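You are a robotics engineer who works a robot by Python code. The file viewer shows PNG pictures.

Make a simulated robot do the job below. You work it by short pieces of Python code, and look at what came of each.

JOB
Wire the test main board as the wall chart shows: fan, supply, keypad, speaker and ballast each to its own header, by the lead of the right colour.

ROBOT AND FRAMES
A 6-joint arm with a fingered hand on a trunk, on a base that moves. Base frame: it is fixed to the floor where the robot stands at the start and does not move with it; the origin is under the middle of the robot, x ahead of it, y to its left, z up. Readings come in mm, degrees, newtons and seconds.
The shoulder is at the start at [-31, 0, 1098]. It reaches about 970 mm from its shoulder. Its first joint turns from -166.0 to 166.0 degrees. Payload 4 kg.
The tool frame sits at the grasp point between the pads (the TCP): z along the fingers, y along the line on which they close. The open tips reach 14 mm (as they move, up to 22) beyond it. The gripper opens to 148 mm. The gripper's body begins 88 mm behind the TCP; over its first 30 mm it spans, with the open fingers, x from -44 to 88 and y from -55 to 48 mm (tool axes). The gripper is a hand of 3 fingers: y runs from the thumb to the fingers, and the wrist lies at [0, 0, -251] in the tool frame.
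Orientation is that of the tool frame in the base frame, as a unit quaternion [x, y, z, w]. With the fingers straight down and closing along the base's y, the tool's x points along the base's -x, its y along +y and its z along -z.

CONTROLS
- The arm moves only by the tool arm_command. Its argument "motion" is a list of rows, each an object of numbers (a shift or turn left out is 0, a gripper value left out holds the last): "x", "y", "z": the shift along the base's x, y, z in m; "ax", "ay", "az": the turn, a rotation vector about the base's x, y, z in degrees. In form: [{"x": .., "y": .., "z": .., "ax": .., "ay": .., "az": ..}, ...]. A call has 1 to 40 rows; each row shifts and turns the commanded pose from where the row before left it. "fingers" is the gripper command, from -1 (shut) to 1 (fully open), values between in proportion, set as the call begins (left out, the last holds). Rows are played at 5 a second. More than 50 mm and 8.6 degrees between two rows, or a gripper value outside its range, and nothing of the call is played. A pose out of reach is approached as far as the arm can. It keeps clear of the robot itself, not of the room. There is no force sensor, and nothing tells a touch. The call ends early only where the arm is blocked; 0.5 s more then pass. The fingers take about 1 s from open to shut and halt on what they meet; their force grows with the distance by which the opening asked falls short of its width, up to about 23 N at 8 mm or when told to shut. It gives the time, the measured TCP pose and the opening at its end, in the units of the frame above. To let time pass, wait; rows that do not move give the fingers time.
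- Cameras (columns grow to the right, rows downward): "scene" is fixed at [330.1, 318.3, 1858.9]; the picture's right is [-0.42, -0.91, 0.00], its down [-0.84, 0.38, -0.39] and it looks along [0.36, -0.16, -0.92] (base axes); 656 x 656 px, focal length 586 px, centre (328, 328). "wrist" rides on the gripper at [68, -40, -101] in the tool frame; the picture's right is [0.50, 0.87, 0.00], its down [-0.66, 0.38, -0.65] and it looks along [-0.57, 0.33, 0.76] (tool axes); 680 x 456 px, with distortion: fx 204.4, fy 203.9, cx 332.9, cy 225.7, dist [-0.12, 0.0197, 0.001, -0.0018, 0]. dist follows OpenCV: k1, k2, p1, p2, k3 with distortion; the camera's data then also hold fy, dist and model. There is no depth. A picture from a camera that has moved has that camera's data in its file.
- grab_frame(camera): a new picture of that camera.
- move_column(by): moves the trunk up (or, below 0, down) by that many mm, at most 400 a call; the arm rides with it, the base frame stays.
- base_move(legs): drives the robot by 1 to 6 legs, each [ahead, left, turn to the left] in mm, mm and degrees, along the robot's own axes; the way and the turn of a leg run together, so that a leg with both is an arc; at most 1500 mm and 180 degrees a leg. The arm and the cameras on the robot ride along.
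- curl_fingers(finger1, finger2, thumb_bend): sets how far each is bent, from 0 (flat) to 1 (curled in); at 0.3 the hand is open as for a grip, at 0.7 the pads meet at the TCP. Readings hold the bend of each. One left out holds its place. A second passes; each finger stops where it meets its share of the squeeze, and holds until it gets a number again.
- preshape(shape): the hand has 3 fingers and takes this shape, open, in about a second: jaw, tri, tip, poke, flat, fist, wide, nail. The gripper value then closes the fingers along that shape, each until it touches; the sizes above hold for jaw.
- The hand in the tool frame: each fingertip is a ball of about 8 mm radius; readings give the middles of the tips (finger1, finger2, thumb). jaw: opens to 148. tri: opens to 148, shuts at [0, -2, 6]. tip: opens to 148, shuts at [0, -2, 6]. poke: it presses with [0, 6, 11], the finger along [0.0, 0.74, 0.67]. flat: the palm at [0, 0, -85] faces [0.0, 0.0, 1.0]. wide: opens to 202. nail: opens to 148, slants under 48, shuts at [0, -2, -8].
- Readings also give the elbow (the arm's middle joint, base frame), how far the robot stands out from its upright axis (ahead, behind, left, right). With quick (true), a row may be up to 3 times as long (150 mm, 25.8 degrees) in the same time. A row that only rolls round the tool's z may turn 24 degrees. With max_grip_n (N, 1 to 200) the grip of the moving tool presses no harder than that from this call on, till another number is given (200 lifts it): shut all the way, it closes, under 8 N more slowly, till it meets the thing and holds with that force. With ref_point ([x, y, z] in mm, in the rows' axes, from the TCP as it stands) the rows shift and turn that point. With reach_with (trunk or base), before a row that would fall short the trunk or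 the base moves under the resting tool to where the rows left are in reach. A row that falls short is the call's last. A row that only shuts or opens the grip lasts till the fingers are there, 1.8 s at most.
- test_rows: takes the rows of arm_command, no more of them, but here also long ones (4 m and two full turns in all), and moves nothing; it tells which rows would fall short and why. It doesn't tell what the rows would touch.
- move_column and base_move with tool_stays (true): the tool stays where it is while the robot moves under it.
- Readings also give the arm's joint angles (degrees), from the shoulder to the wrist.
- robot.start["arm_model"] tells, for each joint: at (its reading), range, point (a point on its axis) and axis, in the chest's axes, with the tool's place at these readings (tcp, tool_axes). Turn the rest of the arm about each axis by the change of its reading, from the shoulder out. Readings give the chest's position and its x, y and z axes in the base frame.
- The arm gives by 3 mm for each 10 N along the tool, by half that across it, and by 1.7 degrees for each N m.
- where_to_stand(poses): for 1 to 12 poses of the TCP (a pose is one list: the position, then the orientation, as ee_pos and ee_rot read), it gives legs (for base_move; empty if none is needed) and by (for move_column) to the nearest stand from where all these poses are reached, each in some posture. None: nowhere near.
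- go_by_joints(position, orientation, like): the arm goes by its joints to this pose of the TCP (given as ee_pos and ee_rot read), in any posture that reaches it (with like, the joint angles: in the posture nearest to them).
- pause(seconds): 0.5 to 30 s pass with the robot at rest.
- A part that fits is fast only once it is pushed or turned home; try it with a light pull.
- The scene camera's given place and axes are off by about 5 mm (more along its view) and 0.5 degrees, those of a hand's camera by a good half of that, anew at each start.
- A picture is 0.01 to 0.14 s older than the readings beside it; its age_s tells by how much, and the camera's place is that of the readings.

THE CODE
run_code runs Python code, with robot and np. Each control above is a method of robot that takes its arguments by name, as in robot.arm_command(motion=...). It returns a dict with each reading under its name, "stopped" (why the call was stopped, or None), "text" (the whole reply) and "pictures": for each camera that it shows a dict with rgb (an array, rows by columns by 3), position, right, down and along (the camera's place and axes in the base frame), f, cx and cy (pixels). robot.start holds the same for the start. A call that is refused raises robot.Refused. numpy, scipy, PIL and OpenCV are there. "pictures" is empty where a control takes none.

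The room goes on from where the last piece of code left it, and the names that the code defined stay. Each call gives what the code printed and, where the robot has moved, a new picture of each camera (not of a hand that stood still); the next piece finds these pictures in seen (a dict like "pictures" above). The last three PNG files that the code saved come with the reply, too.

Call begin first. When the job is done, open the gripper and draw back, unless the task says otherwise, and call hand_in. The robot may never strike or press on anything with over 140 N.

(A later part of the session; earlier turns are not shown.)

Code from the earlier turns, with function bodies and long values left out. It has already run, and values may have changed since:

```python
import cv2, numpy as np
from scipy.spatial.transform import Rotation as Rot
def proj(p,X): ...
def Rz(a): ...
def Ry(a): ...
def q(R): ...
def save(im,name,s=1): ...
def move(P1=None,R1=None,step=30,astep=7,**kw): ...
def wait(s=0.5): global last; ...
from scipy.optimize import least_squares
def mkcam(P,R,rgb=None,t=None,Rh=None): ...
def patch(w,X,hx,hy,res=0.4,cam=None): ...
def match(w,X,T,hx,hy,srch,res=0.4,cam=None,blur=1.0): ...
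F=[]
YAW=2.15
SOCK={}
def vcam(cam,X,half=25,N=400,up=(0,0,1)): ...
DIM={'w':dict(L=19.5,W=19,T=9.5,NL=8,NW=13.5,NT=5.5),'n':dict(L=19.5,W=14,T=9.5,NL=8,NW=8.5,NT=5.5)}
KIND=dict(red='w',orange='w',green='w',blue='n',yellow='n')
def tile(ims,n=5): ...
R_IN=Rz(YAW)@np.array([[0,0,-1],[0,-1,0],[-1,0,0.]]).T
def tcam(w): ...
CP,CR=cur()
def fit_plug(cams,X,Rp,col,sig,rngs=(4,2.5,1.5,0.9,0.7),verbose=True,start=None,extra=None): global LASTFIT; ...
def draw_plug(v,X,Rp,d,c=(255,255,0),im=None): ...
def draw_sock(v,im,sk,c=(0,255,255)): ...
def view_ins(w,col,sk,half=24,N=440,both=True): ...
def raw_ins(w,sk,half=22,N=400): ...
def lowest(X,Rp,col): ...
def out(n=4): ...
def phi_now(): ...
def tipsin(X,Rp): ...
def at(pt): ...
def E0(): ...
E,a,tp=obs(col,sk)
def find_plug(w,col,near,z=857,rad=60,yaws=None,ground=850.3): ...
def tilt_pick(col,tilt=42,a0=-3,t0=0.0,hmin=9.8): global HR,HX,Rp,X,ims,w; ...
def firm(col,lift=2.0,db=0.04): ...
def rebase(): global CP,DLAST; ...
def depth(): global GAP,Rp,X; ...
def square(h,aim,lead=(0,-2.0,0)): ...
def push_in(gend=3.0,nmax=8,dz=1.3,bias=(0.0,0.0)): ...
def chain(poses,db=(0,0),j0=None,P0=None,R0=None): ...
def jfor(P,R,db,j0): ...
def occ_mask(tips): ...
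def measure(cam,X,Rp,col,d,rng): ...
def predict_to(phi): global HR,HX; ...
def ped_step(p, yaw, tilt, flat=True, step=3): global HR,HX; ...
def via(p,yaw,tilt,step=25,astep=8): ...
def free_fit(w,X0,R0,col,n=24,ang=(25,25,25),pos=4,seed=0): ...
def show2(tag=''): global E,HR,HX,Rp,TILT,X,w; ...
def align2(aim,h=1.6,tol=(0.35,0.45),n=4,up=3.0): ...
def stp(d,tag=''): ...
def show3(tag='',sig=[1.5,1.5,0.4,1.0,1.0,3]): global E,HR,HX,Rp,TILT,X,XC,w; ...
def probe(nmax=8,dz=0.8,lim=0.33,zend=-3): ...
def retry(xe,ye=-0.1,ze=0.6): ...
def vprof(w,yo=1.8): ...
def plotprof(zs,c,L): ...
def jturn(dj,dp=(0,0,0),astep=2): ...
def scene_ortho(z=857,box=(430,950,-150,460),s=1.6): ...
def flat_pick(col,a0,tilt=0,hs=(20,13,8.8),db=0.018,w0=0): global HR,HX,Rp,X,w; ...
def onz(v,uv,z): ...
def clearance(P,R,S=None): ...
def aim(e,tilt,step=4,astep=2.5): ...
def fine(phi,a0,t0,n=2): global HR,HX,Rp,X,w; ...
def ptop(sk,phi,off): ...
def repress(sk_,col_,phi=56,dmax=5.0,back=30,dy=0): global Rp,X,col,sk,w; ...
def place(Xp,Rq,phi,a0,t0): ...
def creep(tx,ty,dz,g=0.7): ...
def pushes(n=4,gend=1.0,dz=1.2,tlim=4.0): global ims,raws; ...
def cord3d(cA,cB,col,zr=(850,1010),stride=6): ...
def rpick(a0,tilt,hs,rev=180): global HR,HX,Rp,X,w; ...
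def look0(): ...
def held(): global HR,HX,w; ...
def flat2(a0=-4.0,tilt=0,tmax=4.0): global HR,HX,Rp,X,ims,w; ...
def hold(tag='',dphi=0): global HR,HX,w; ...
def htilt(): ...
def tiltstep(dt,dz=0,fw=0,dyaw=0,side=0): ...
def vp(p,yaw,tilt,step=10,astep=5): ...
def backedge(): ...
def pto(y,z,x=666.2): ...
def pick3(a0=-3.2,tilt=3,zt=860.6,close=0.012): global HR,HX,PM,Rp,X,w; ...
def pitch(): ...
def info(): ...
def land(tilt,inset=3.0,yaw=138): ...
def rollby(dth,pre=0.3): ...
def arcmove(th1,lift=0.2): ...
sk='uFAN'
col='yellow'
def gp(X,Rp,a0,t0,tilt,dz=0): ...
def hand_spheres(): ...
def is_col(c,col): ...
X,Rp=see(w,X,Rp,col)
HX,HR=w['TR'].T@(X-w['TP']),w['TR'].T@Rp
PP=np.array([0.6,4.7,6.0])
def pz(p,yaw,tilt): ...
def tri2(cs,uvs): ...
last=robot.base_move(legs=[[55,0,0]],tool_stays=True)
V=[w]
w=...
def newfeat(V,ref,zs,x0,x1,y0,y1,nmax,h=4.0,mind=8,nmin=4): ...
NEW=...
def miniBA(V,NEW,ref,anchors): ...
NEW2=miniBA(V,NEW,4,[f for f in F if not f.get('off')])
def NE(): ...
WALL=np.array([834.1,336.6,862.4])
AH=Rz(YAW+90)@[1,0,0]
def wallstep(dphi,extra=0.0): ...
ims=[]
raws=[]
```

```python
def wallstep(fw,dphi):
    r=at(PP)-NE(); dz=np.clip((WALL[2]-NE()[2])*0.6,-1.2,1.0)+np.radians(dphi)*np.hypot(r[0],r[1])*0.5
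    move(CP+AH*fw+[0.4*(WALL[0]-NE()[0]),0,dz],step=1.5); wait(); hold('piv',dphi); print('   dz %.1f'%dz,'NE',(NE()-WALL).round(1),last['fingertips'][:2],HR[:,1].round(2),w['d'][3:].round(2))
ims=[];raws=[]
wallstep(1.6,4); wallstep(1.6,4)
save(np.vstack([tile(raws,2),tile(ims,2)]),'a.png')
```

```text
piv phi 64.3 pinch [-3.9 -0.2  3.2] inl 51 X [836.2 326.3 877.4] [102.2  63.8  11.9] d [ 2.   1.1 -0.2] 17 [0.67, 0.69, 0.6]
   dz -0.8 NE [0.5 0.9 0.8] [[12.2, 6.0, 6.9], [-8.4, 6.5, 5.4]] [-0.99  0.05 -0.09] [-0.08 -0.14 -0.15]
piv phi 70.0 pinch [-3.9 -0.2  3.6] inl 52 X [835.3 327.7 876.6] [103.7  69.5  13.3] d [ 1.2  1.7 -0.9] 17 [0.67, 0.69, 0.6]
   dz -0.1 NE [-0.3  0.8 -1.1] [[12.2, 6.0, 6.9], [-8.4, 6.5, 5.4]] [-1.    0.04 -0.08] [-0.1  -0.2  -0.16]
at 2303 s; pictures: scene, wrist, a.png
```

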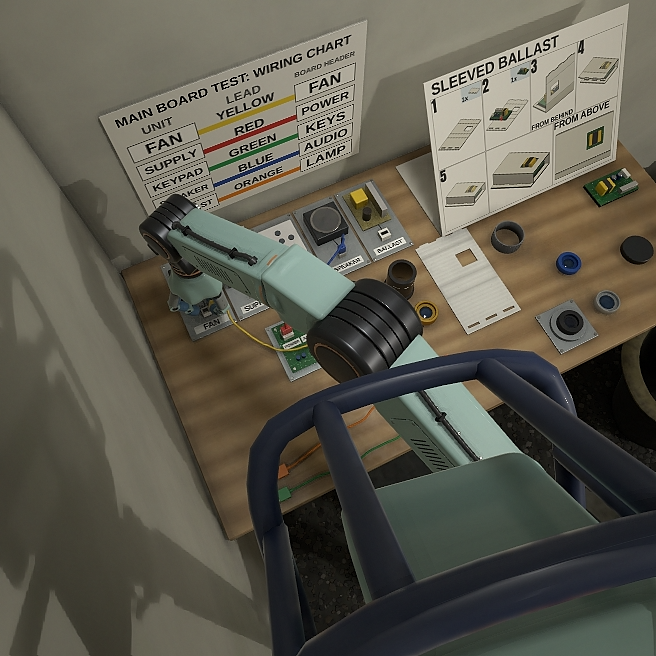

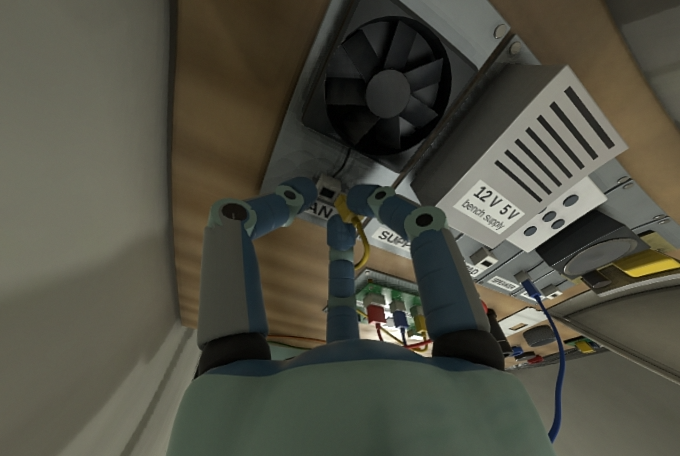

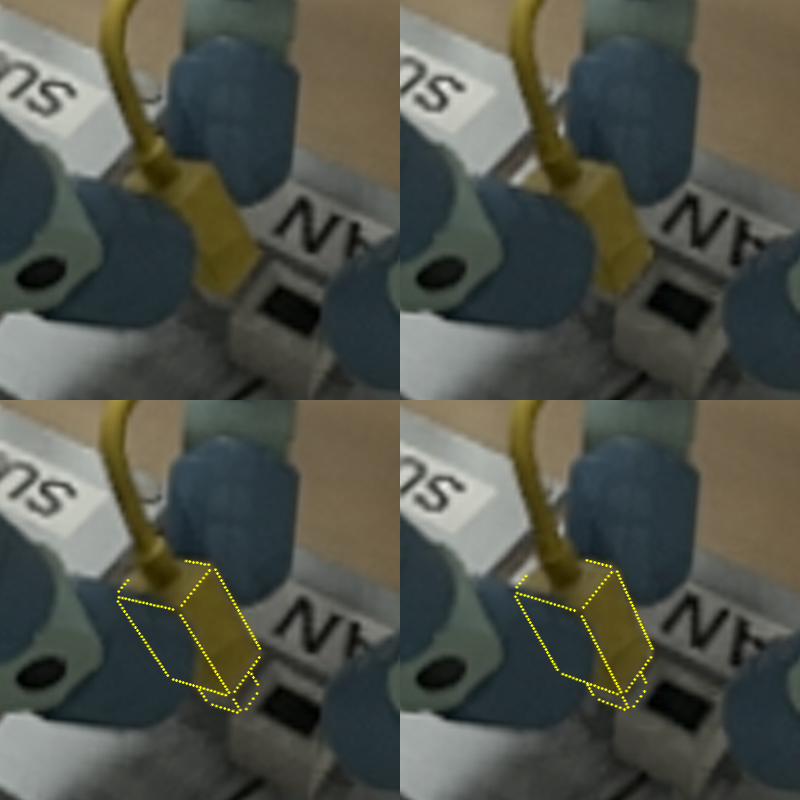

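```python
ims=[];raws=[]
for i in range(4):
    wallstep(1.7,4.5)
    if phi_now()>86: break
out(len(ims))
```

```text
piv phi 73.5 pinch [-3.9 -0.2  3.8] inl 43 X [836.  328.5 878.1] [107.2  72.7  15.7] d [ 1.8  1.3 -0.3] 17 [0.67, 0.69, 0.6]
   dz 0.9 NE [ 0.3  0.7 -0.1] [[12.2, 6.0, 6.9], [-8.4, 6.5, 5.4]] [-0.99  0.06 -0.08] [-0.09 -0.2  -0.16]
piv phi 76.2 pinch [-3.6  0.1  3.8] inl 47 X [835.6 329.9 878.7] [108.1  75.5  16.8] d [ 1.4  1.3 -0.3] 16 [0.67, 0.69, 0.6]
   dz 0.3 NE [0.1 1.3 0.2] [[12.2, 6.0, 6.9], [-8.4, 6.5, 5.4]] [-1.    0.05 -0.08] [-0.1  -0.21 -0.17]
piv phi 82.5 pinch [-4.7  0.2  4.9] inl 33 X [834.8 330.8 878.5] [120.8  81.3  28.3] d [1.1 2.  0.2] 15 [0.67, 0.69, 0.6]
   dz 0.1 NE [-0.8  0.4 -0.8] [[10.8, 7.6, 7.4], [-8.4, 6.5, 5.4]] [-0.99  0.07 -0.08] [-0.1  -0.2  -0.15]
piv phi 84.3 pinch [-5.3  0.1  5.6] inl 32 X [835.  331.5 878. ] [128.   82.8  34.9] d [ 1.6  1.6 -0.3] 16 [0.67, 0.68, 0.6]
   dz 0.6 NE [-0.7  0.5 -1.5] [[10.8, 7.6, 7.4], [-9.4, 5.6, 6.3]] [-0.99  0.08 -0.07] [-0.12 -0.2  -0.15]
at 2312 s; pictures: scene, wrist, a.png
```

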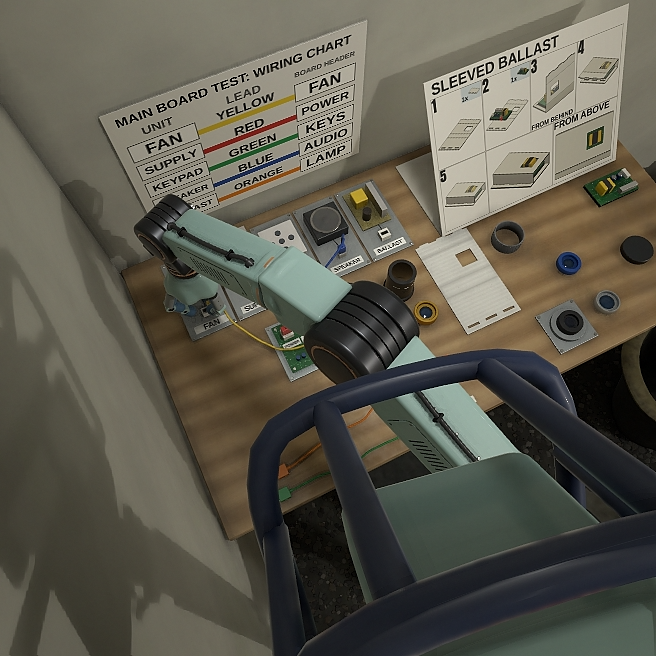

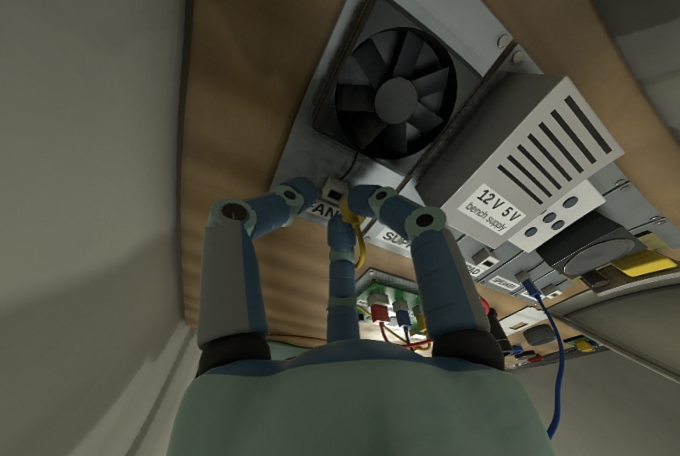

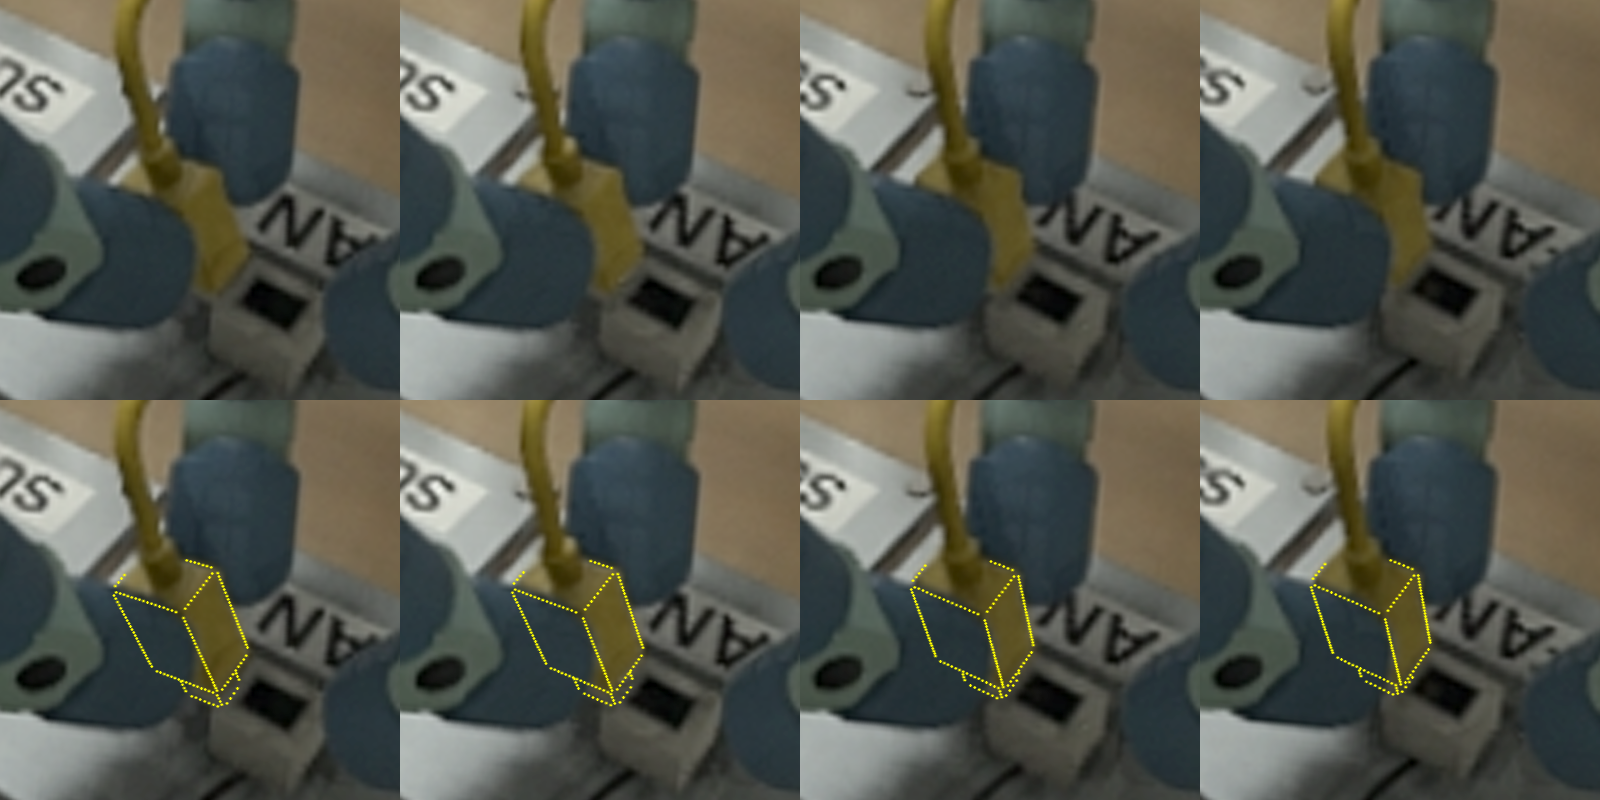

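```python
ims=[];raws=[]
move(CP-AH*4,step=1.5); wait(); hold('off'); print(last['fingertips'][:2]); TC=[tcam(w)]
for p in ((828,322,905),(812,318,905),(790,315,915)):
    vp(p,88,-7,step=5,astep=3); wait(); hold('bg'); TC.append(tcam(w)); print(last['fingertips'][:2])
out(4)
```

```text
off phi 76.3 pinch [-5.1 -0.   5.3] inl 49 X [834.2 328.7 877.9] [108.6  75.5  16.4] d [ 0.8  1.8 -0.2] 15 [0.67, 0.69, 0.6]
[[10.8, 7.6, 7.4], [-9.0, 5.6, 4.6]]
bg phi 73.2 pinch [-5.1  0.   5.1] inl 45 X [828.7 316.9 899.7] [113.   79.4  24.8] d [1.7 0.9 0.3] 15 [0.67, 0.69, 0.6]
[[10.8, 7.6, 7.4], [-9.0, 5.6, 4.6]]
bg phi 72.8 pinch [-5.1 -0.   5.1] inl 44 X [812.3 314.2 900.1] [111.7  79.   22.5] d [2.2 1.2 1.1] 16 [0.67, 0.69, 0.6]
[[10.8, 7.6, 7.4], [-9.0, 5.6, 4.6]]
bg phi 72.8 pinch [-5.   0.   5.1] inl 43 X [789.2 312.6 909.3] [110.6  79.   22. ] d [1.6 2.9 1.1] 22 [0.67, 0.69, 0.6]
[[10.8, 7.6, 7.4], [-9.0, 5.6, 4.6]]
at 2319 s; pictures: scene, wrist, a.png
```

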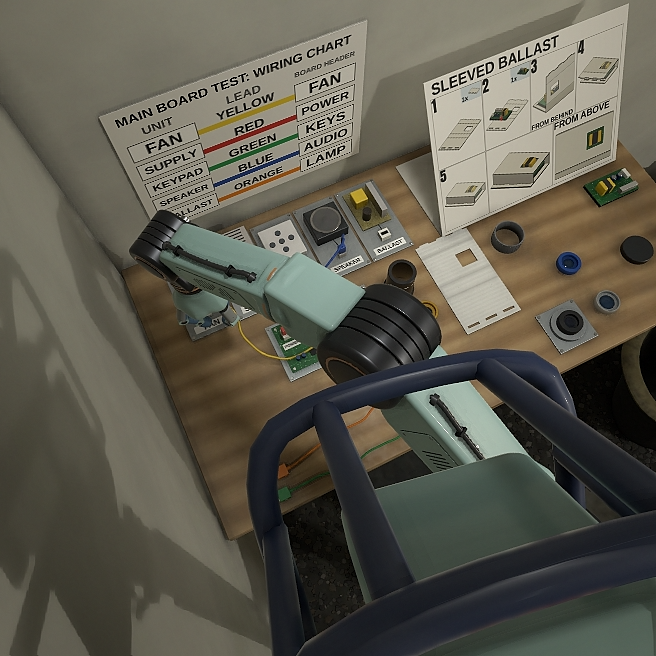

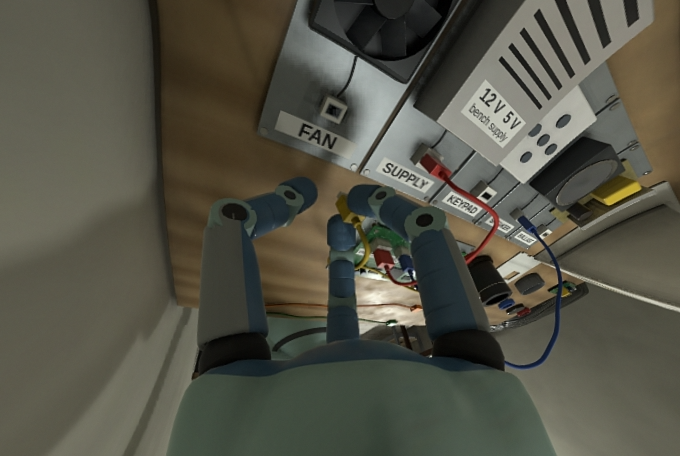

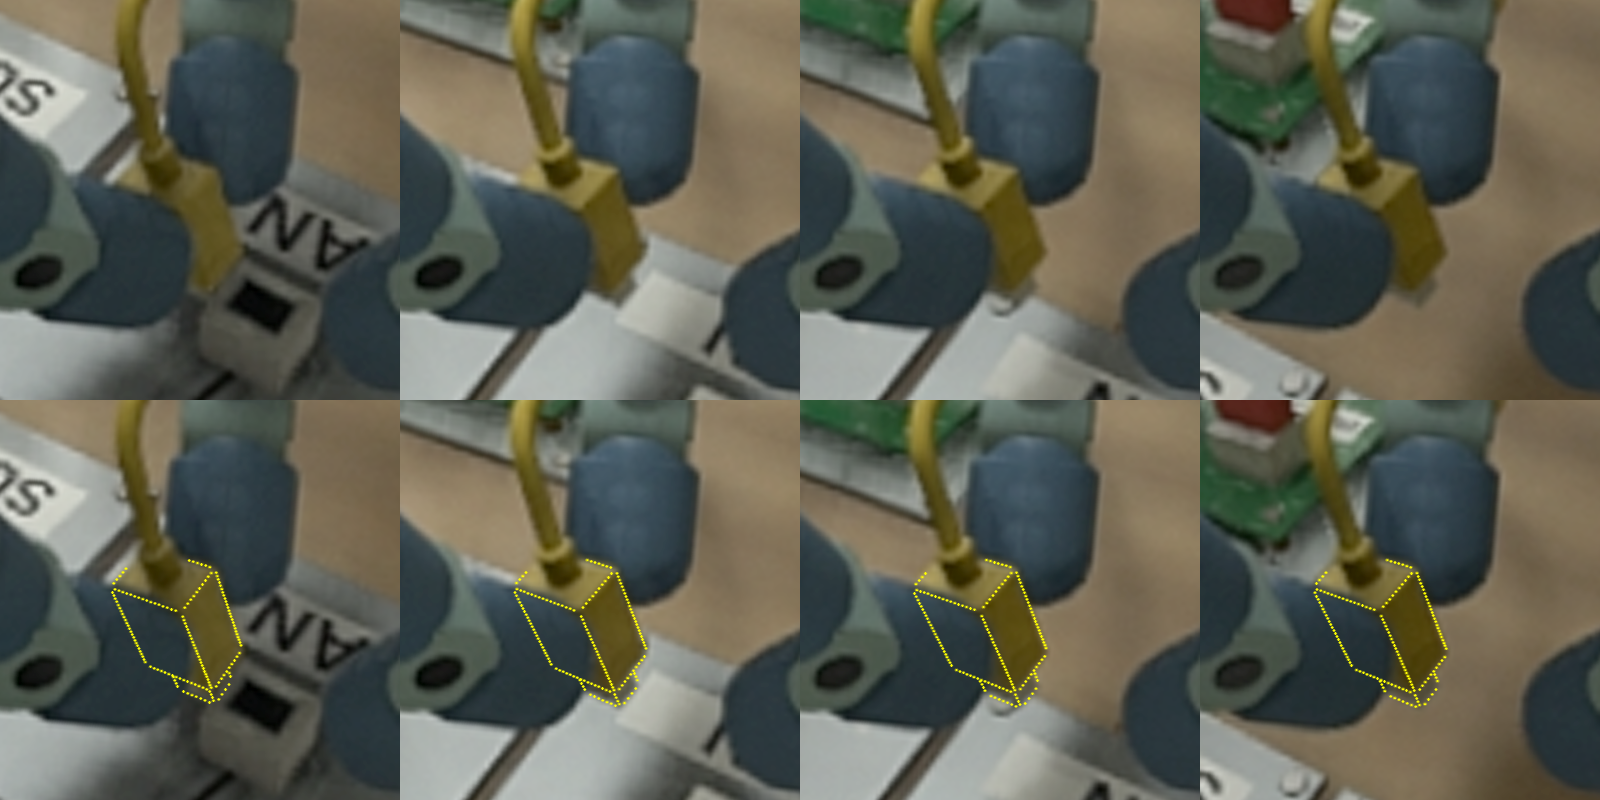

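```python
ims=[];raws=[]
vp((828,318,900),88,10,step=6,astep=4); wait(); hold('a')
for off,dz in ((-5,4),(-0.6,0)):
    move(CP+(WALL+AH*off+[0,0,dz]-NE()),step=3); wait(); hold('near'); print('  NE',(NE()-WALL).round(1),'lowest',lowest(at(HX),w['TR']@HR,col).round(1))
ims=[];raws=[]
for i in range(8):
    wallstep(2.0 if i<3 else 1.7,4)
    if phi_now()>93 or (PP-HX)@HR[:,2]>7.0 or LASTFIT['inl']<15: break
ims=ims[-4:];raws=raws[-4:]; out(len(ims))
```

```text
a phi 71.5 pinch [-4.9 -0.1  5.3] inl 45 X [829.  314.4 891.7] [95.1 61.2  5.4] d [ 2.7  1.6 -0.4] 18 [0.67, 0.69, 0.6]
near phi 71.0 pinch [-5.   0.   5.2] inl 50 X [833.8 320.  880.8] [96.1 60.7  7.5] d [1.5 1.8 0.3] 20 [0.67, 0.69, 0.6]
  NE [-1.1 -4.5  4.8] lowest 863.2
near phi 69.0 pinch [-4.7  0.2  4.9] inl 53 X [836.2 324.4 876. ] [96.2 58.7  5.6] d [2.5 2.  0.2] 18 [0.67, 0.69, 0.6]
  NE [1.1 0.3 0.6] lowest 858.8
piv phi 72.8 pinch [-4.9  0.1  5.3] inl 46 X [835.2 325.6 875.9] [97.2 62.4  7.8] d [2.2 1.9 0.2] 18 [0.67, 0.69, 0.6]
   dz 0.0 NE [ 0.1  0.6 -0.3] [[10.8, 7.6, 7.4], [-9.0, 5.6, 4.6]] [-1.    0.03 -0.07] [ 0.1  -0.22  0.02]
piv phi 76.9 pinch [-5.2  0.1  5.5] inl 44 X [834.6 326.3 875.7] [97.6 66.5  9.2] d [ 1.9  1.  -0.3] 20 [0.67, 0.69, 0.6]
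   dz 0.5 NE [-0.3  0.3 -1.3] [[10.8, 7.6, 7.4], [-9.0, 5.6, 4.6]] [-1.    0.01 -0.07] [ 0.09 -0.24  0.03]
piv phi 75.5 pinch [-5.1  0.3  4.8] inl 37 X [834.7 328.7 878.1] [98.4 65.1 10.8] d [1.8 0.7 0.7] 20 [0.67, 0.69, 0.6]
   dz 1.1 NE [-0.3  3.1  1.2] [[10.8, 7.6, 7.4], [-9.0, 5.6, 4.6]] [-1.   -0.01 -0.08] [ 0.06 -0.22  0.02]
piv phi 85.5 pinch [-5.6  0.   5.9] inl 44 X [834.4 328.8 878.1] [101.4  75.   12.6] d [1.6 1.1 1.4] 19 [0.67, 0.69, 0.6]
   dz -0.4 NE [-0.5  0.4 -0.4] [[10.8, 7.6, 7.4], [-9.0, 5.6, 4.6]] [-1.    0.01 -0.06] [ 0.02 -0.21  0.02]
piv phi 88.5 pinch [-6.  -0.1  6. ] inl 37 X [834.3 329.8 877.3] [101.3  78.2  12.3] d [1.4 0.8 0.4] 19 [0.67, 0.69, 0.6]
   dz 0.4 NE [-0.4  0.6 -1.6] [[10.8, 7.6, 7.4], [-9.0, 5.6, 4.6]] [-1.    0.01 -0.05] [ 0.04 -0.21  0.02]
piv phi 92.8 pinch [-6.4 -0.2  6.1] inl 41 X [833.9 330.4 878.3] [107.5  82.3  20.4] d [1.1 0.3 0.4] 19 [0.67, 0.69, 0.6]
   dz 1.0 NE [-0.7 -0.  -1.1] [[10.8, 7.6, 7.4], [-9.0, 5.6, 4.6]] [-1.   -0.02 -0.05] [ 0.05 -0.19  0.02]
piv phi 97.4 pinch [-6.9 -0.1  6.2] inl 42 X [834.5 332.3 879.2] [134.6  86.2  46.9] d [1.5 1.1 0.7] 18 [0.67, 0.69, 0.6]
   dz 0.7 NE [-0.3  0.5 -0.6] [[10.8, 7.6, 7.4], [-9.0, 5.6, 4.6]] [-1.   -0.01 -0.05] [ 0.03 -0.19  0.01]
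at 2341 s; pictures: scene, wrist, a.png
```

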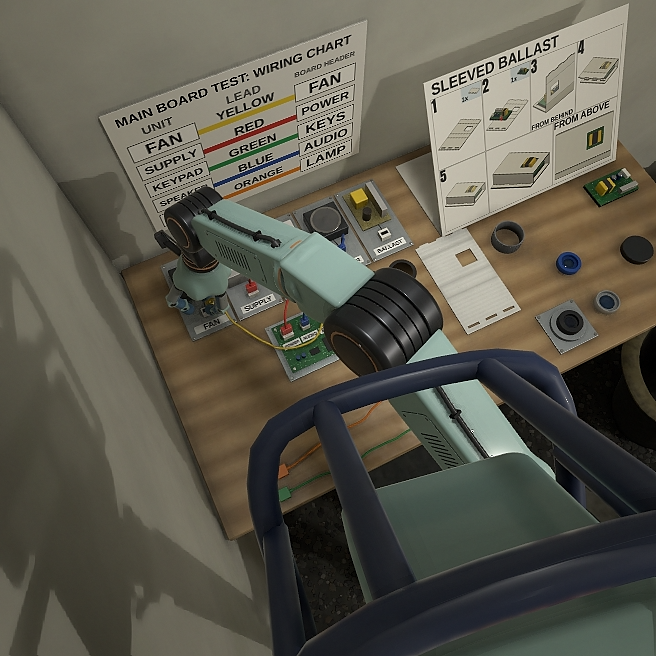

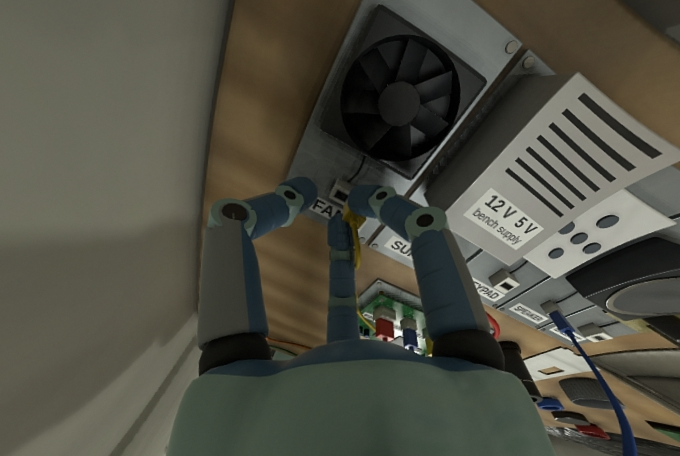

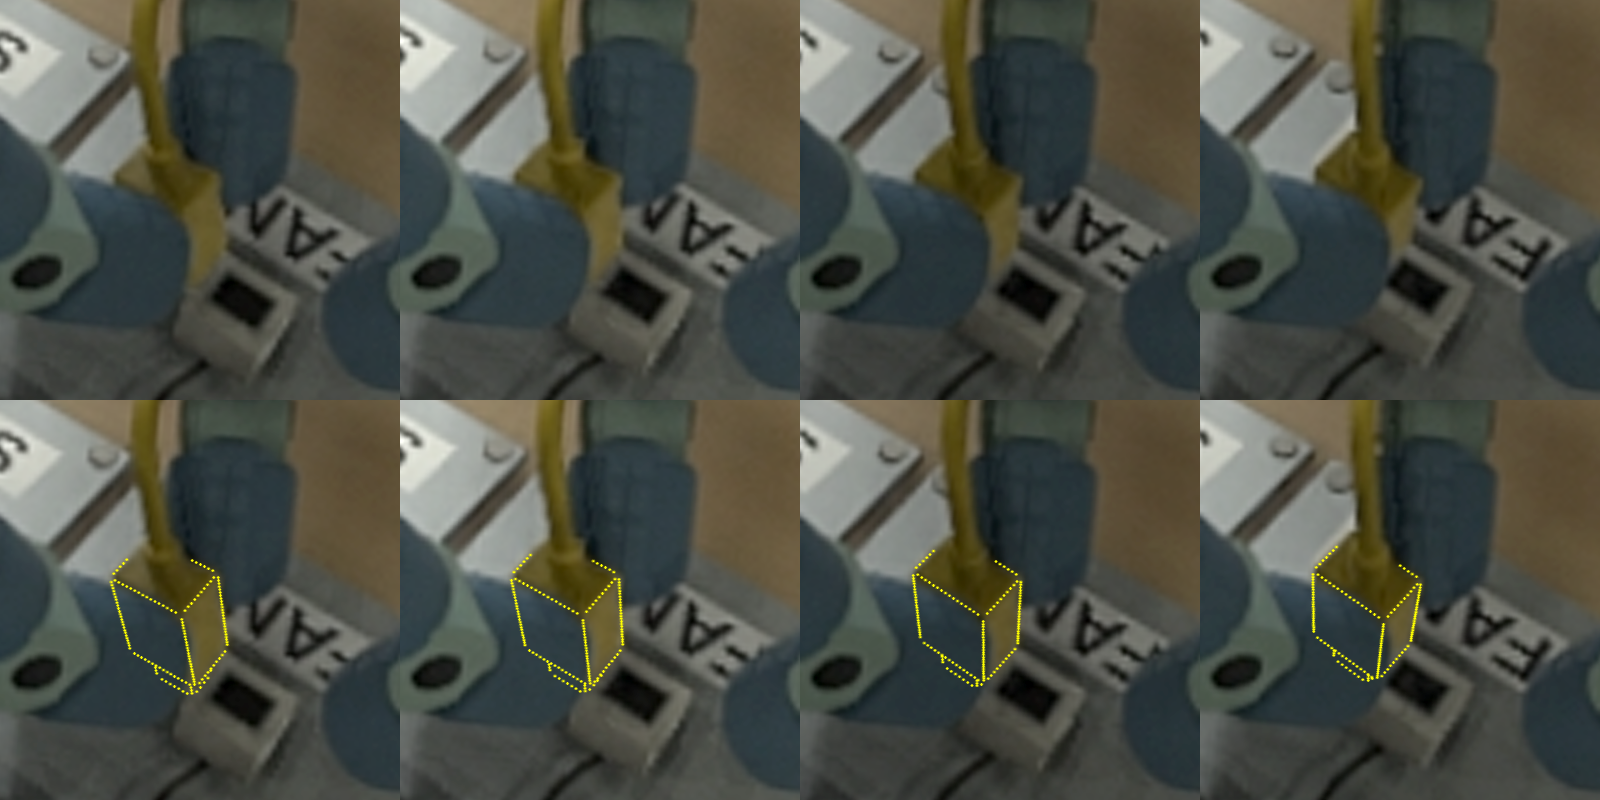

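```python
R_IN0=R_IN.copy(); R_IN=Rz(YAW+90)@Ry(90); print(np.abs(R_IN0-Rz(YAW+180)@Ry(90)).max())
def state(tag='',dphi=0):
    global E,TILT,X,Rp,XC
    hold(tag,dphi); X,Rp=at(HX),w['TR']@HR
    N=X+Rp[:,0]*17.68; E=Rz(-YAW)@(N-SOCK[sk]); TILT=Rot.from_matrix(Rp@R_IN.T).as_rotvec(degrees=True)
    r=N-w['cam']['position']; XC=Rz(-YAW)@(N+r*(SOCK[sk][2]-N[2])/r[2]-SOCK[sk])
    print('    E',E.round(2),'ifrim',XC[:2].round(2),'tilt',TILT.round(1),'tips',tipsin(X,Rp),'wall %.0f'%clearance(CP,CR)['wall'])
    ims[-1]=view_ins(w,col,sk,22,400,False); raws[-1]=raw_ins(w,sk)
ims=[];raws=[]
move(CP-AH*5,step=2.5); move(CP+[0,0,11],step=4); wait(); state('up',-10)
aim((0,-3,5),(0,0,0)); state('aim')
out(2)
```

```text
2.2204460492503128e-16
up phi 87.0 pinch [-6.1 -0.2  5.9] inl 42 X [835.2 329.4 890.1] [103.9  76.4  15.6] d [2.1 1.7 0.7] 18 [0.67, 0.69, 0.6]
    E [ -0.02 -11.04   7.21] ifrim [ -3.64 -12.34] tilt [13.1  3.7 -3.9] tips [[-5.4, -10.2, 3.0], [-6.8, 9.7, 5.0]] wall 67
aim phi 88.0 pinch [-6.  -0.1  5.6] inl 42 X [834.  341.1 888.1] [ -82.   89. -175.] d [1.9 1.1 0.1] 14 [0.67, 0.69, 0.6]
    E [ 0.09 -3.65  4.64] ifrim [-1.98 -5.78] tilt [-1.  -0.1  0.8] tips [[-5.3, -10.0, 2.5], [-6.7, 9.9, 4.9]] wall 34
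at 2345 s; pictures: scene, wrist, a.png
```

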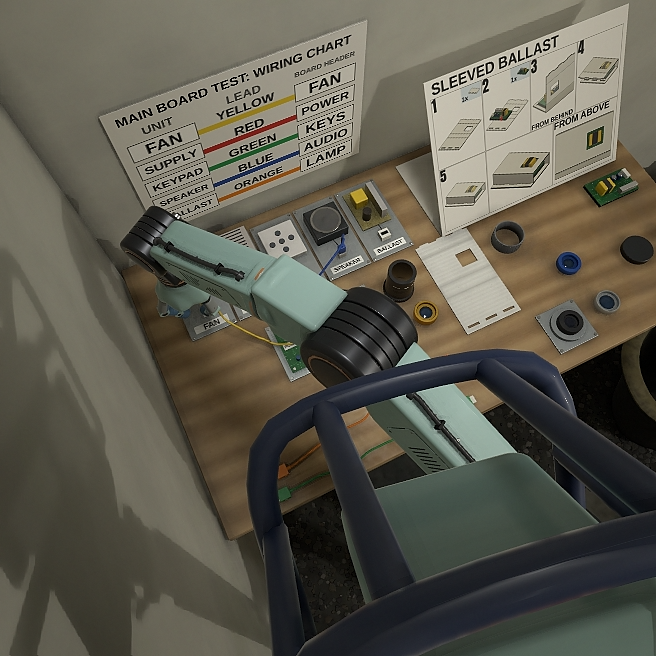

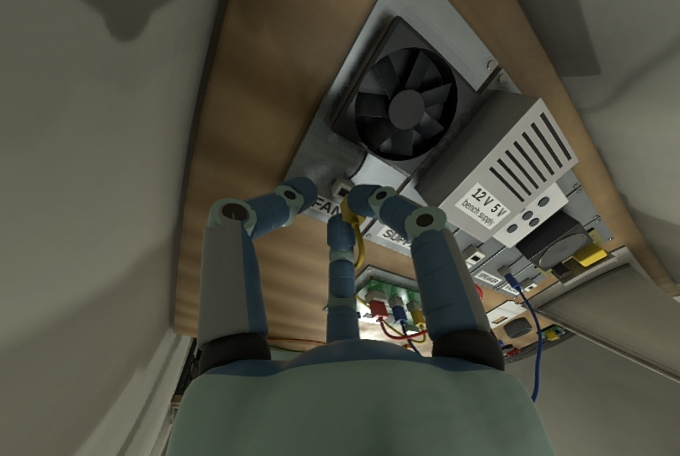

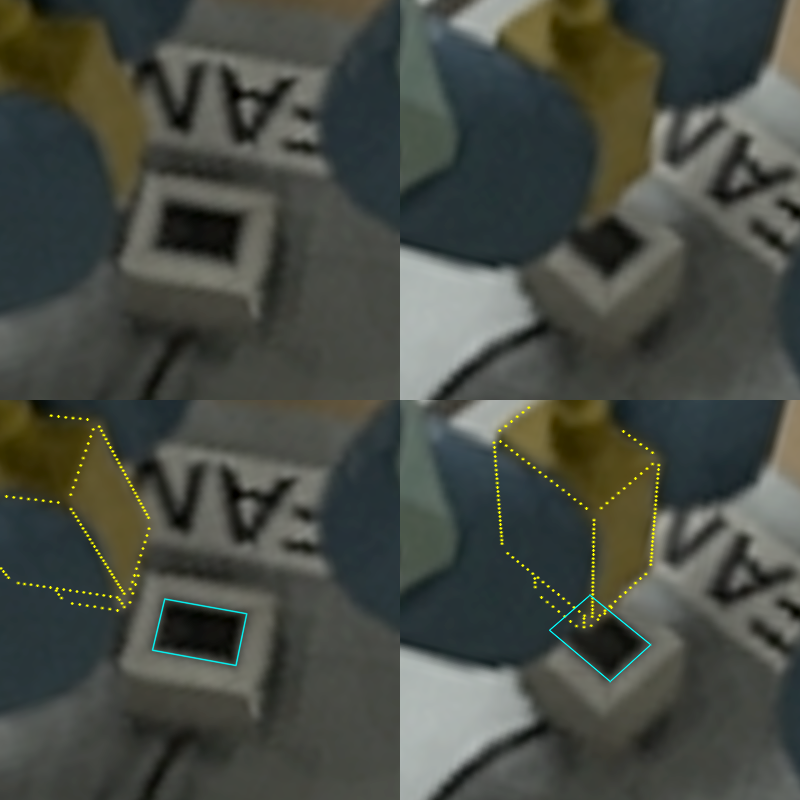

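```python
ims=[];raws=[]
aim((0.2,0.2,2.0),(0,0,0)); state('aim')
def cr(tx,ty,dz,g=0.7):
    move(CP+Rz(YAW)@[g*(tx-E[0]),g*(ty-E[1]),dz]); wait(); state('cr')
cr(0.2,0.2,-1.2); cr(0.2,0.2,-1.0); cr(0.2,0.2,-1.0,0.3)
out(4)
```

```text
aim phi 87.8 pinch [-5.8  0.   5.5] inl 36 X [834.2 344.9 885.7] [-173.6   88.9   93.7] d [2.1 1.2 0.1] 13 [0.67, 0.69, 0.6]
    E [0.06 0.38 2.25] ifrim [-0.97 -0.61] tilt [-0.1  1.1  0.5] tips [[-5.2, -9.9, 2.3], [-6.3, 10.0, 4.8]] wall 35
cr phi 86.4 pinch [-5.5  0.1  5.5] inl 33 X [834.  344.1 884.8] [100.6  88.6   8.4] d [1.7 0.5 0.4] 14 [0.67, 0.69, 0.6]
    E [0.15 0.1  1.4 ] ifrim [-0.48 -0.5 ] tilt [1.4 0.3 0. ] tips [[-4.9, -9.8, 2.4], [-6.2, 10.1, 4.7]] wall 35
cr phi 87.6 pinch [-5.8 -0.   5.7] inl 44 X [834.1 344.6 884. ] [144.5  89.8  53.2] d [1.9 1.2 0.8] 14 [0.67, 0.69, 0.6]
    E [0.22 0.24 0.61] ifrim [-0.06 -0.03] tilt [ 0.1  0.2 -0.8] tips [[-5.1, -10.0, 2.7], [-6.5, 9.9, 4.8]] wall 35
cr phi 86.3 pinch [-5.1 -0.4  5.3] inl 38 X [834.  344.2 884.1] [117.3  88.4  26.4] d [1.6 0.2 1.2] 14 [0.67, 0.69, 0.6]
    E [-0.    0.18  0.7 ] ifrim [-0.32 -0.12] tilt [ 1.4  0.7 -1.3] tips [[-4.9, -11.1, 3.2], [-5.7, 10.3, 4.3]] wall 35
at 2356 s; pictures: scene, wrist, a.png
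```

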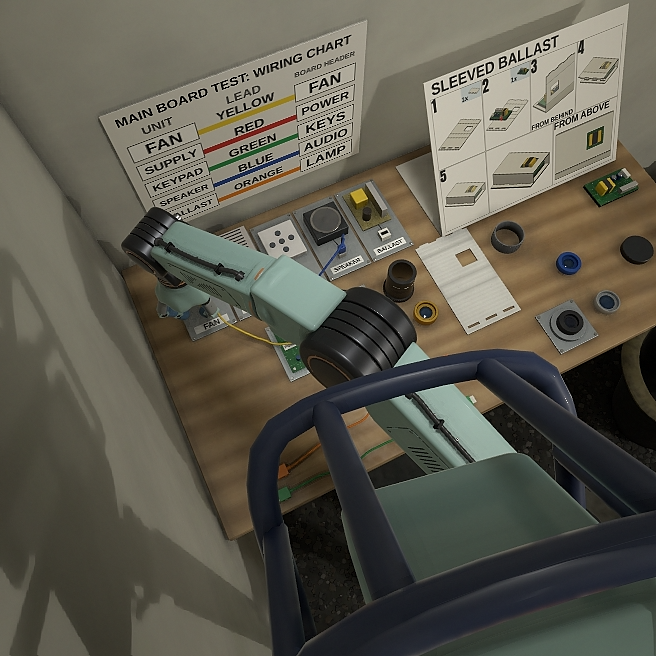

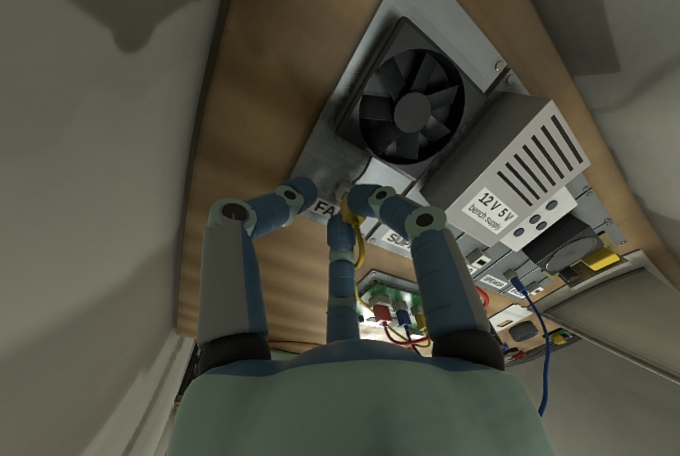

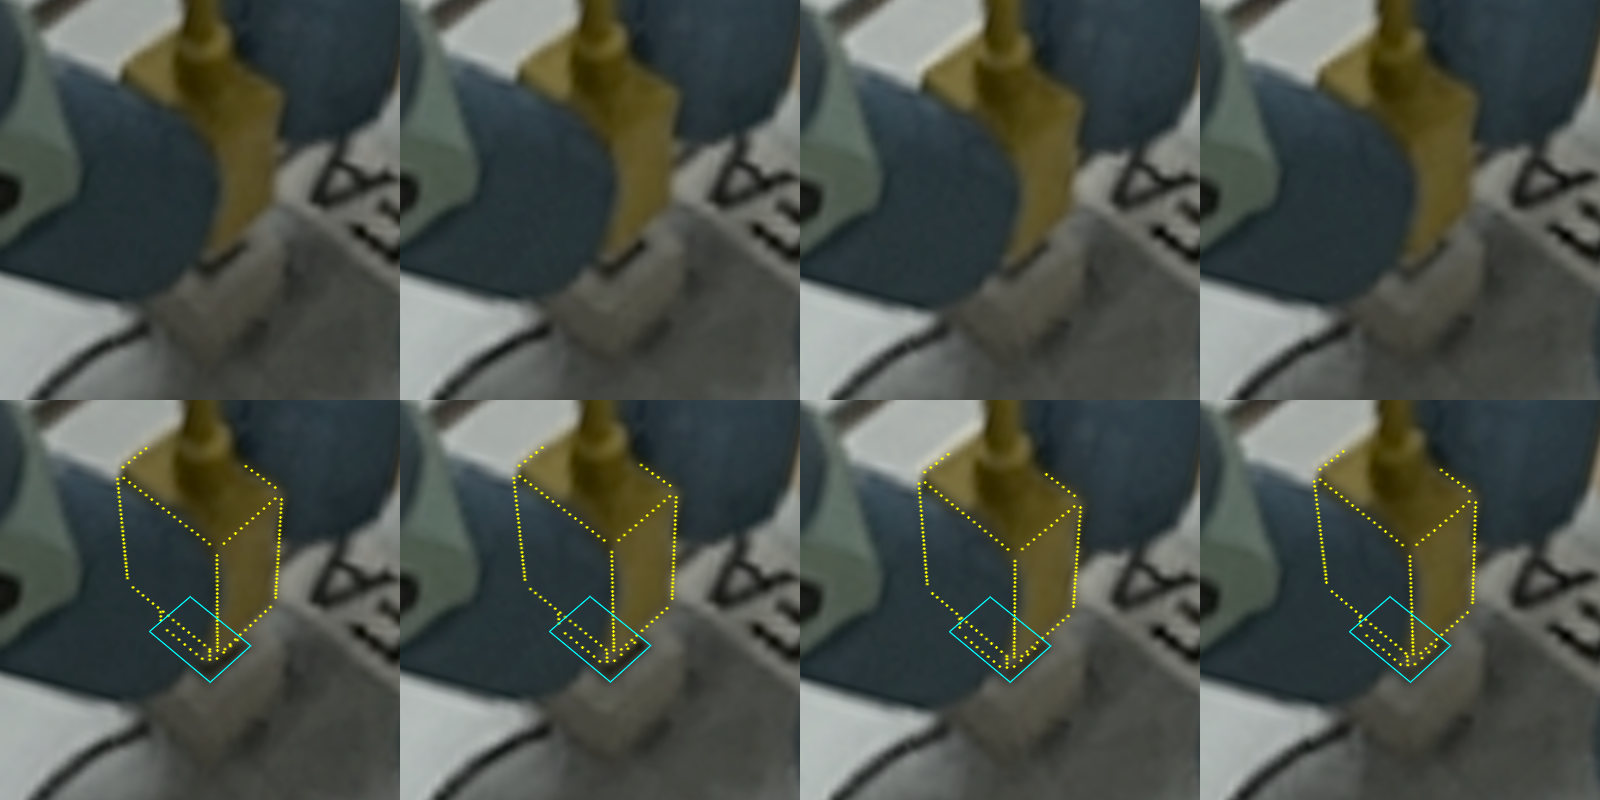

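```python
ims=[];raws=[]
move(CP+[0.7,0.3,1.2]); wait(); state('up')
cr(0.75,0.45,-1.0); cr(0.75,0.45,-0.9,0.4); cr(0.75,0.45,-0.9,0.0)
out(4)
```

```text
up phi 84.2 pinch [-4.7 -0.1  5.1] inl 32 X [835.4 345.  885.3] [ 76.1  86.3 -14.2] d [2.  0.4 1. ] 14 [0.67, 0.69, 0.6]
    E [1.94 1.62 1.93] ifrim [1.08 0.8 ] tilt [ 3.6 -0.8 -1.8] tips [[-3.8, -10.9, 2.4], [-5.6, 10.5, 4.0]] wall 35
cr phi 83.2 pinch [-4.8 -0.2  5.3] inl 43 X [834.2 343.5 884.2] [114.3  85.1  25.4] d [ 2.1 -0.1  1. ] 14 [0.67, 0.69, 0.6]
    E [-0.18  0.4   0.87] ifrim [-0.58  0.02] tilt [ 4.4  2.1 -3.3] tips [[-5.8, -10.8, 4.2], [-5.1, 10.4, 4.0]] wall 36
off by [ 0.2 -4.   1.3 -0.4  0.2  0.2]
cr phi 83.6 pinch [-4.8 -0.2  5.5] inl 41 X [834.4 344.1 883.8] [105.4  85.8  17.3] d [2.  0.7 1.5] 14 [0.67, 0.69, 0.6]
    E [0.23 0.87 0.39] ifrim [0.05 0.7 ] tilt [ 4.1  1.3 -4. ] tips [[-4.8, -10.8, 4.1], [-5.4, 10.2, 4.1]] wall 36
off by [ 0.1 -4.1  1.7 -0.4  0.2  0.2]
cr phi 83.2 pinch [-4.1 -0.3  5.3] inl 39 X [834.7 344.1 883.9] [83.6 85.4 -4.1] d [1.9 0.5 1.8] 14 [0.67, 0.69, 0.6]
    E [1.08 1.07 0.49] ifrim [0.86 0.86] tilt [ 4.6 -0.3 -4.4] tips [[-3.7, -11.3, 4.8], [-4.9, 10.6, 3.8]] wall 36
at 2372 s; pictures: scene, wrist, a.png
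```

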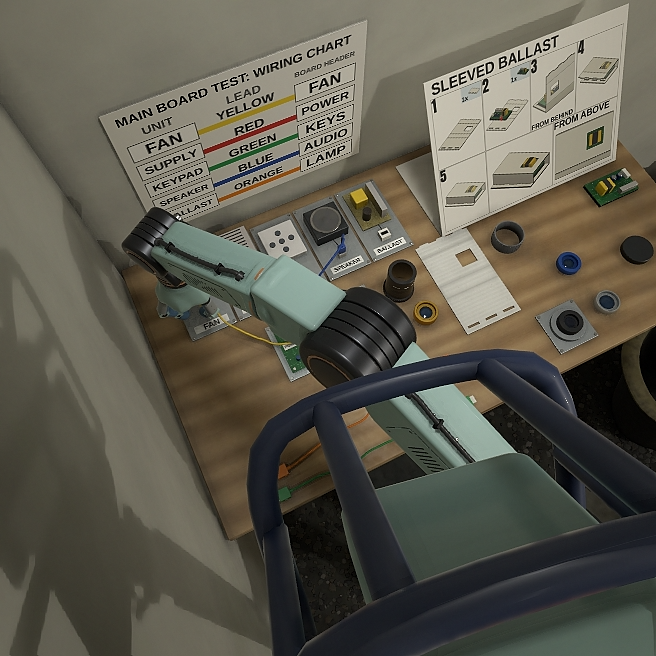

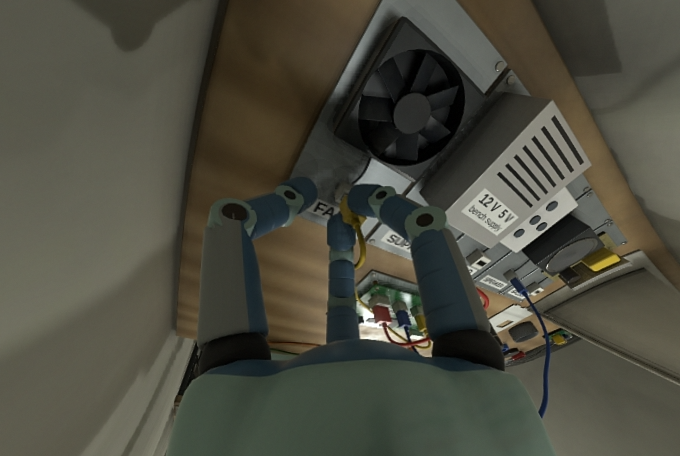

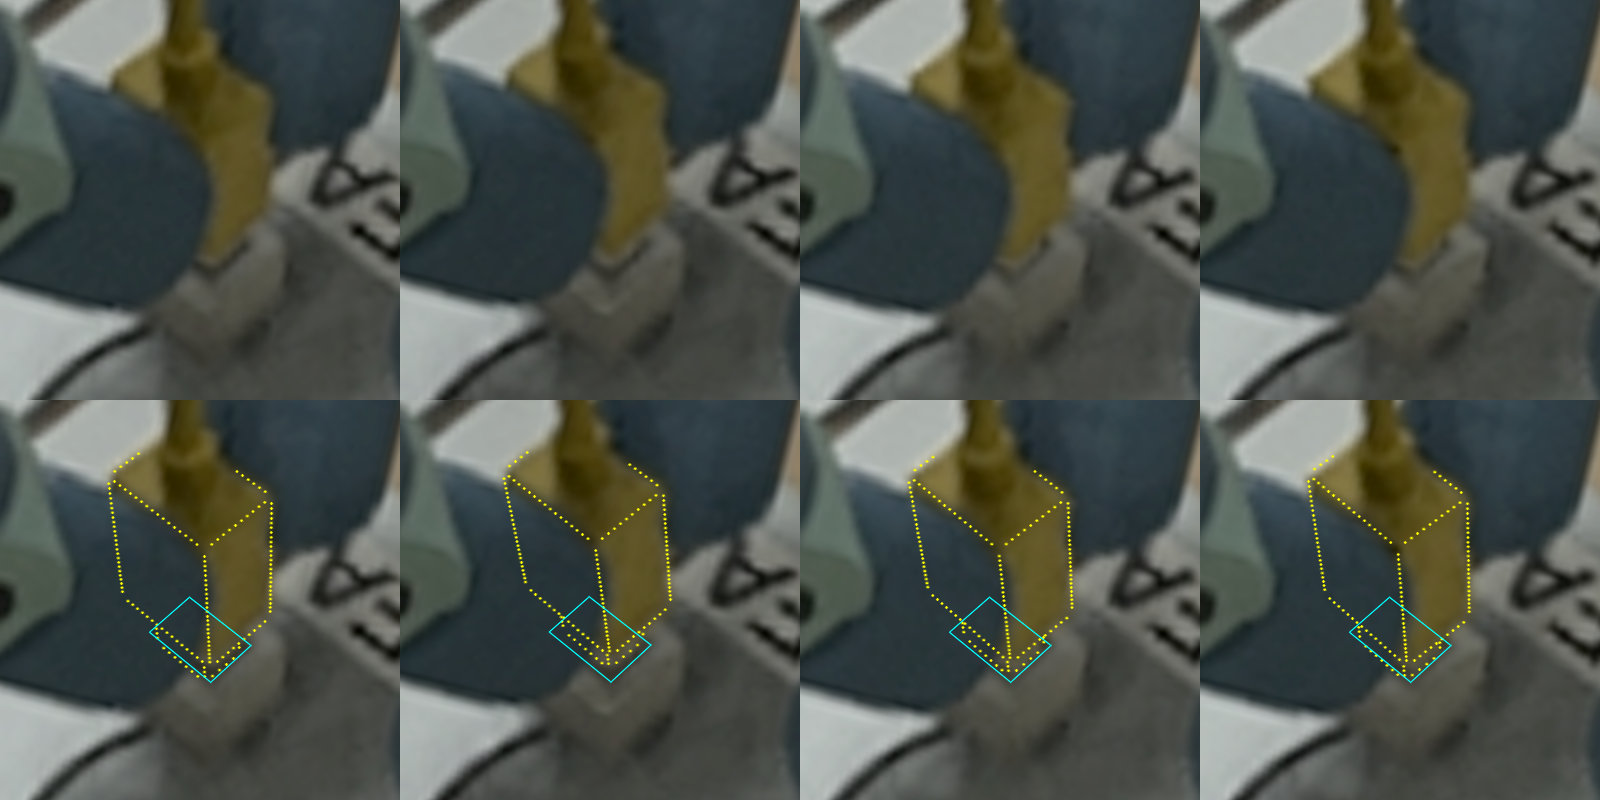

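```python
def zoom(w,half=11,N=400,lo=30,hi=130):
    v=vcam(w['cam'],SOCK[sk]+[0,0,2],half,N); im=np.clip((v['rgb'].astype(float)-lo*0.5)*255/(hi-lo*0.5),0,255).astype(np.uint8); v['rgb']=im.copy()
    o=draw_plug(v,at(HX),w['TR']@HR,DIM[KIND[col]]); draw_sock(v,o,sk); return np.vstack([im,o])
Z=[zoom(w)]
ims=[];raws=[]
move(CP+[0,0,2.8]); wait(); state('up'); Z.append(zoom(w))
aim((0.3,0.3,1.6),(-1.5,0,0)); state('aim'); Z.append(zoom(w))
save(np.hstack(Z),'a.png')
```

```text
off by [ 0.4 -4.1 -0.1 -0.4  0.2  0.2]
up phi 82.0 pinch [-4.  -0.3  5.4] inl 34 X [834.4 343.6 885. ] [93.7 84.3  6.6] d [ 1.6 -0.1  0.1] 14 [0.67, 0.69, 0.6]
    E [0.49 0.89 1.65] ifrim [-0.27  0.19] tilt [ 5.7  0.6 -5. ] tips [[-3.8, -11.3, 5.0], [-4.6, 10.6, 3.7]] wall 36
Traceback (most recent call last):
  File "code418", line 7, in <module>
    aim((0.3,0.3,1.6),(-1.5,0,0)); state('aim'); Z.append(zoom(w))
    ~~~^^^^^^^^^^^^^^^^^^^^^^^^^^
  File "code243", line 4, in aim
    move_pt(pt,CP+CR@pt+Rz(YAW)@(np.array(e,float)-E),R1,step=step,astep=astep); wait()
    ~~~~~~~^^^^^^^^^^^^^^^^^^^^^^^^^^^^^^^^^^^^^^^^^^^^^^^^^^^^^^^^^^^^^^^^^^^^
  File "code34", line 10, in move_pt
    r=cmd(rows); e=resid(); RES.append(e)
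  File "code63", line 27, in cmd
    if v<5 and v<c0[k]-0.01: raise RuntimeError('clearance %s %.0f at %s'%(k,v,P.round(0)))
                             ^^^^^^^^^^^^^^^^^^^^^^^^^^^^^^^^^^^^^^^^^^^^^^^^^^^^^^^^^^^^^^
RuntimeError: clearance wall 3 at [830. 356. 894.]
at 2379 s; pictures: scene, wrist
```

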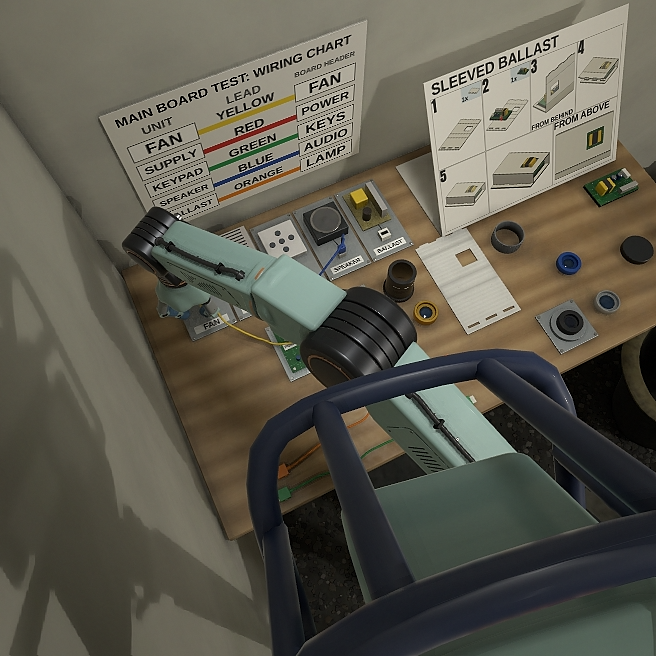

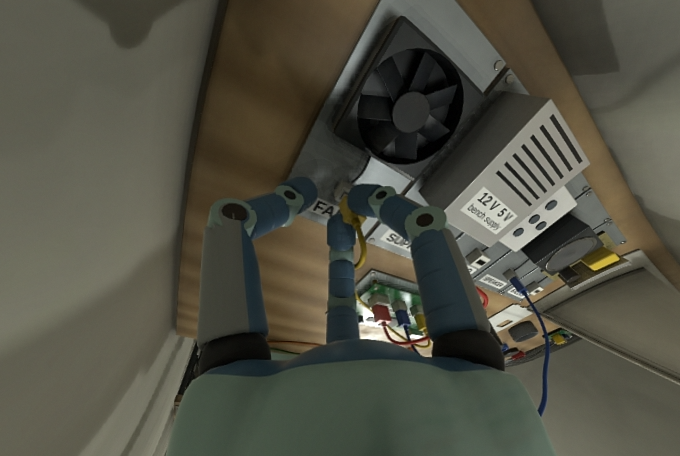

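```python
aim((0.3,0.2,1.3),(1.0,0,0)); state('aim'); Z.append(zoom(w))
save(np.hstack(Z),'a.png')
```

```text
aim phi 81.2 pinch [-4.  -0.3  5.4] inl 41 X [834.1 345.3 885. ] [ 82.   88.  -10.7] d [1.5 0.8 0.5] 14 [0.67, 0.69, 0.6]
    E [0.42 1.48 1.62] ifrim [-0.26  0.58] tilt [ 2.  -0.3  0.6] tips [[-3.7, -11.3, 4.8], [-4.7, 10.6, 3.9]] wall 15
at 2384 s; pictures: scene, wrist, a.png
```

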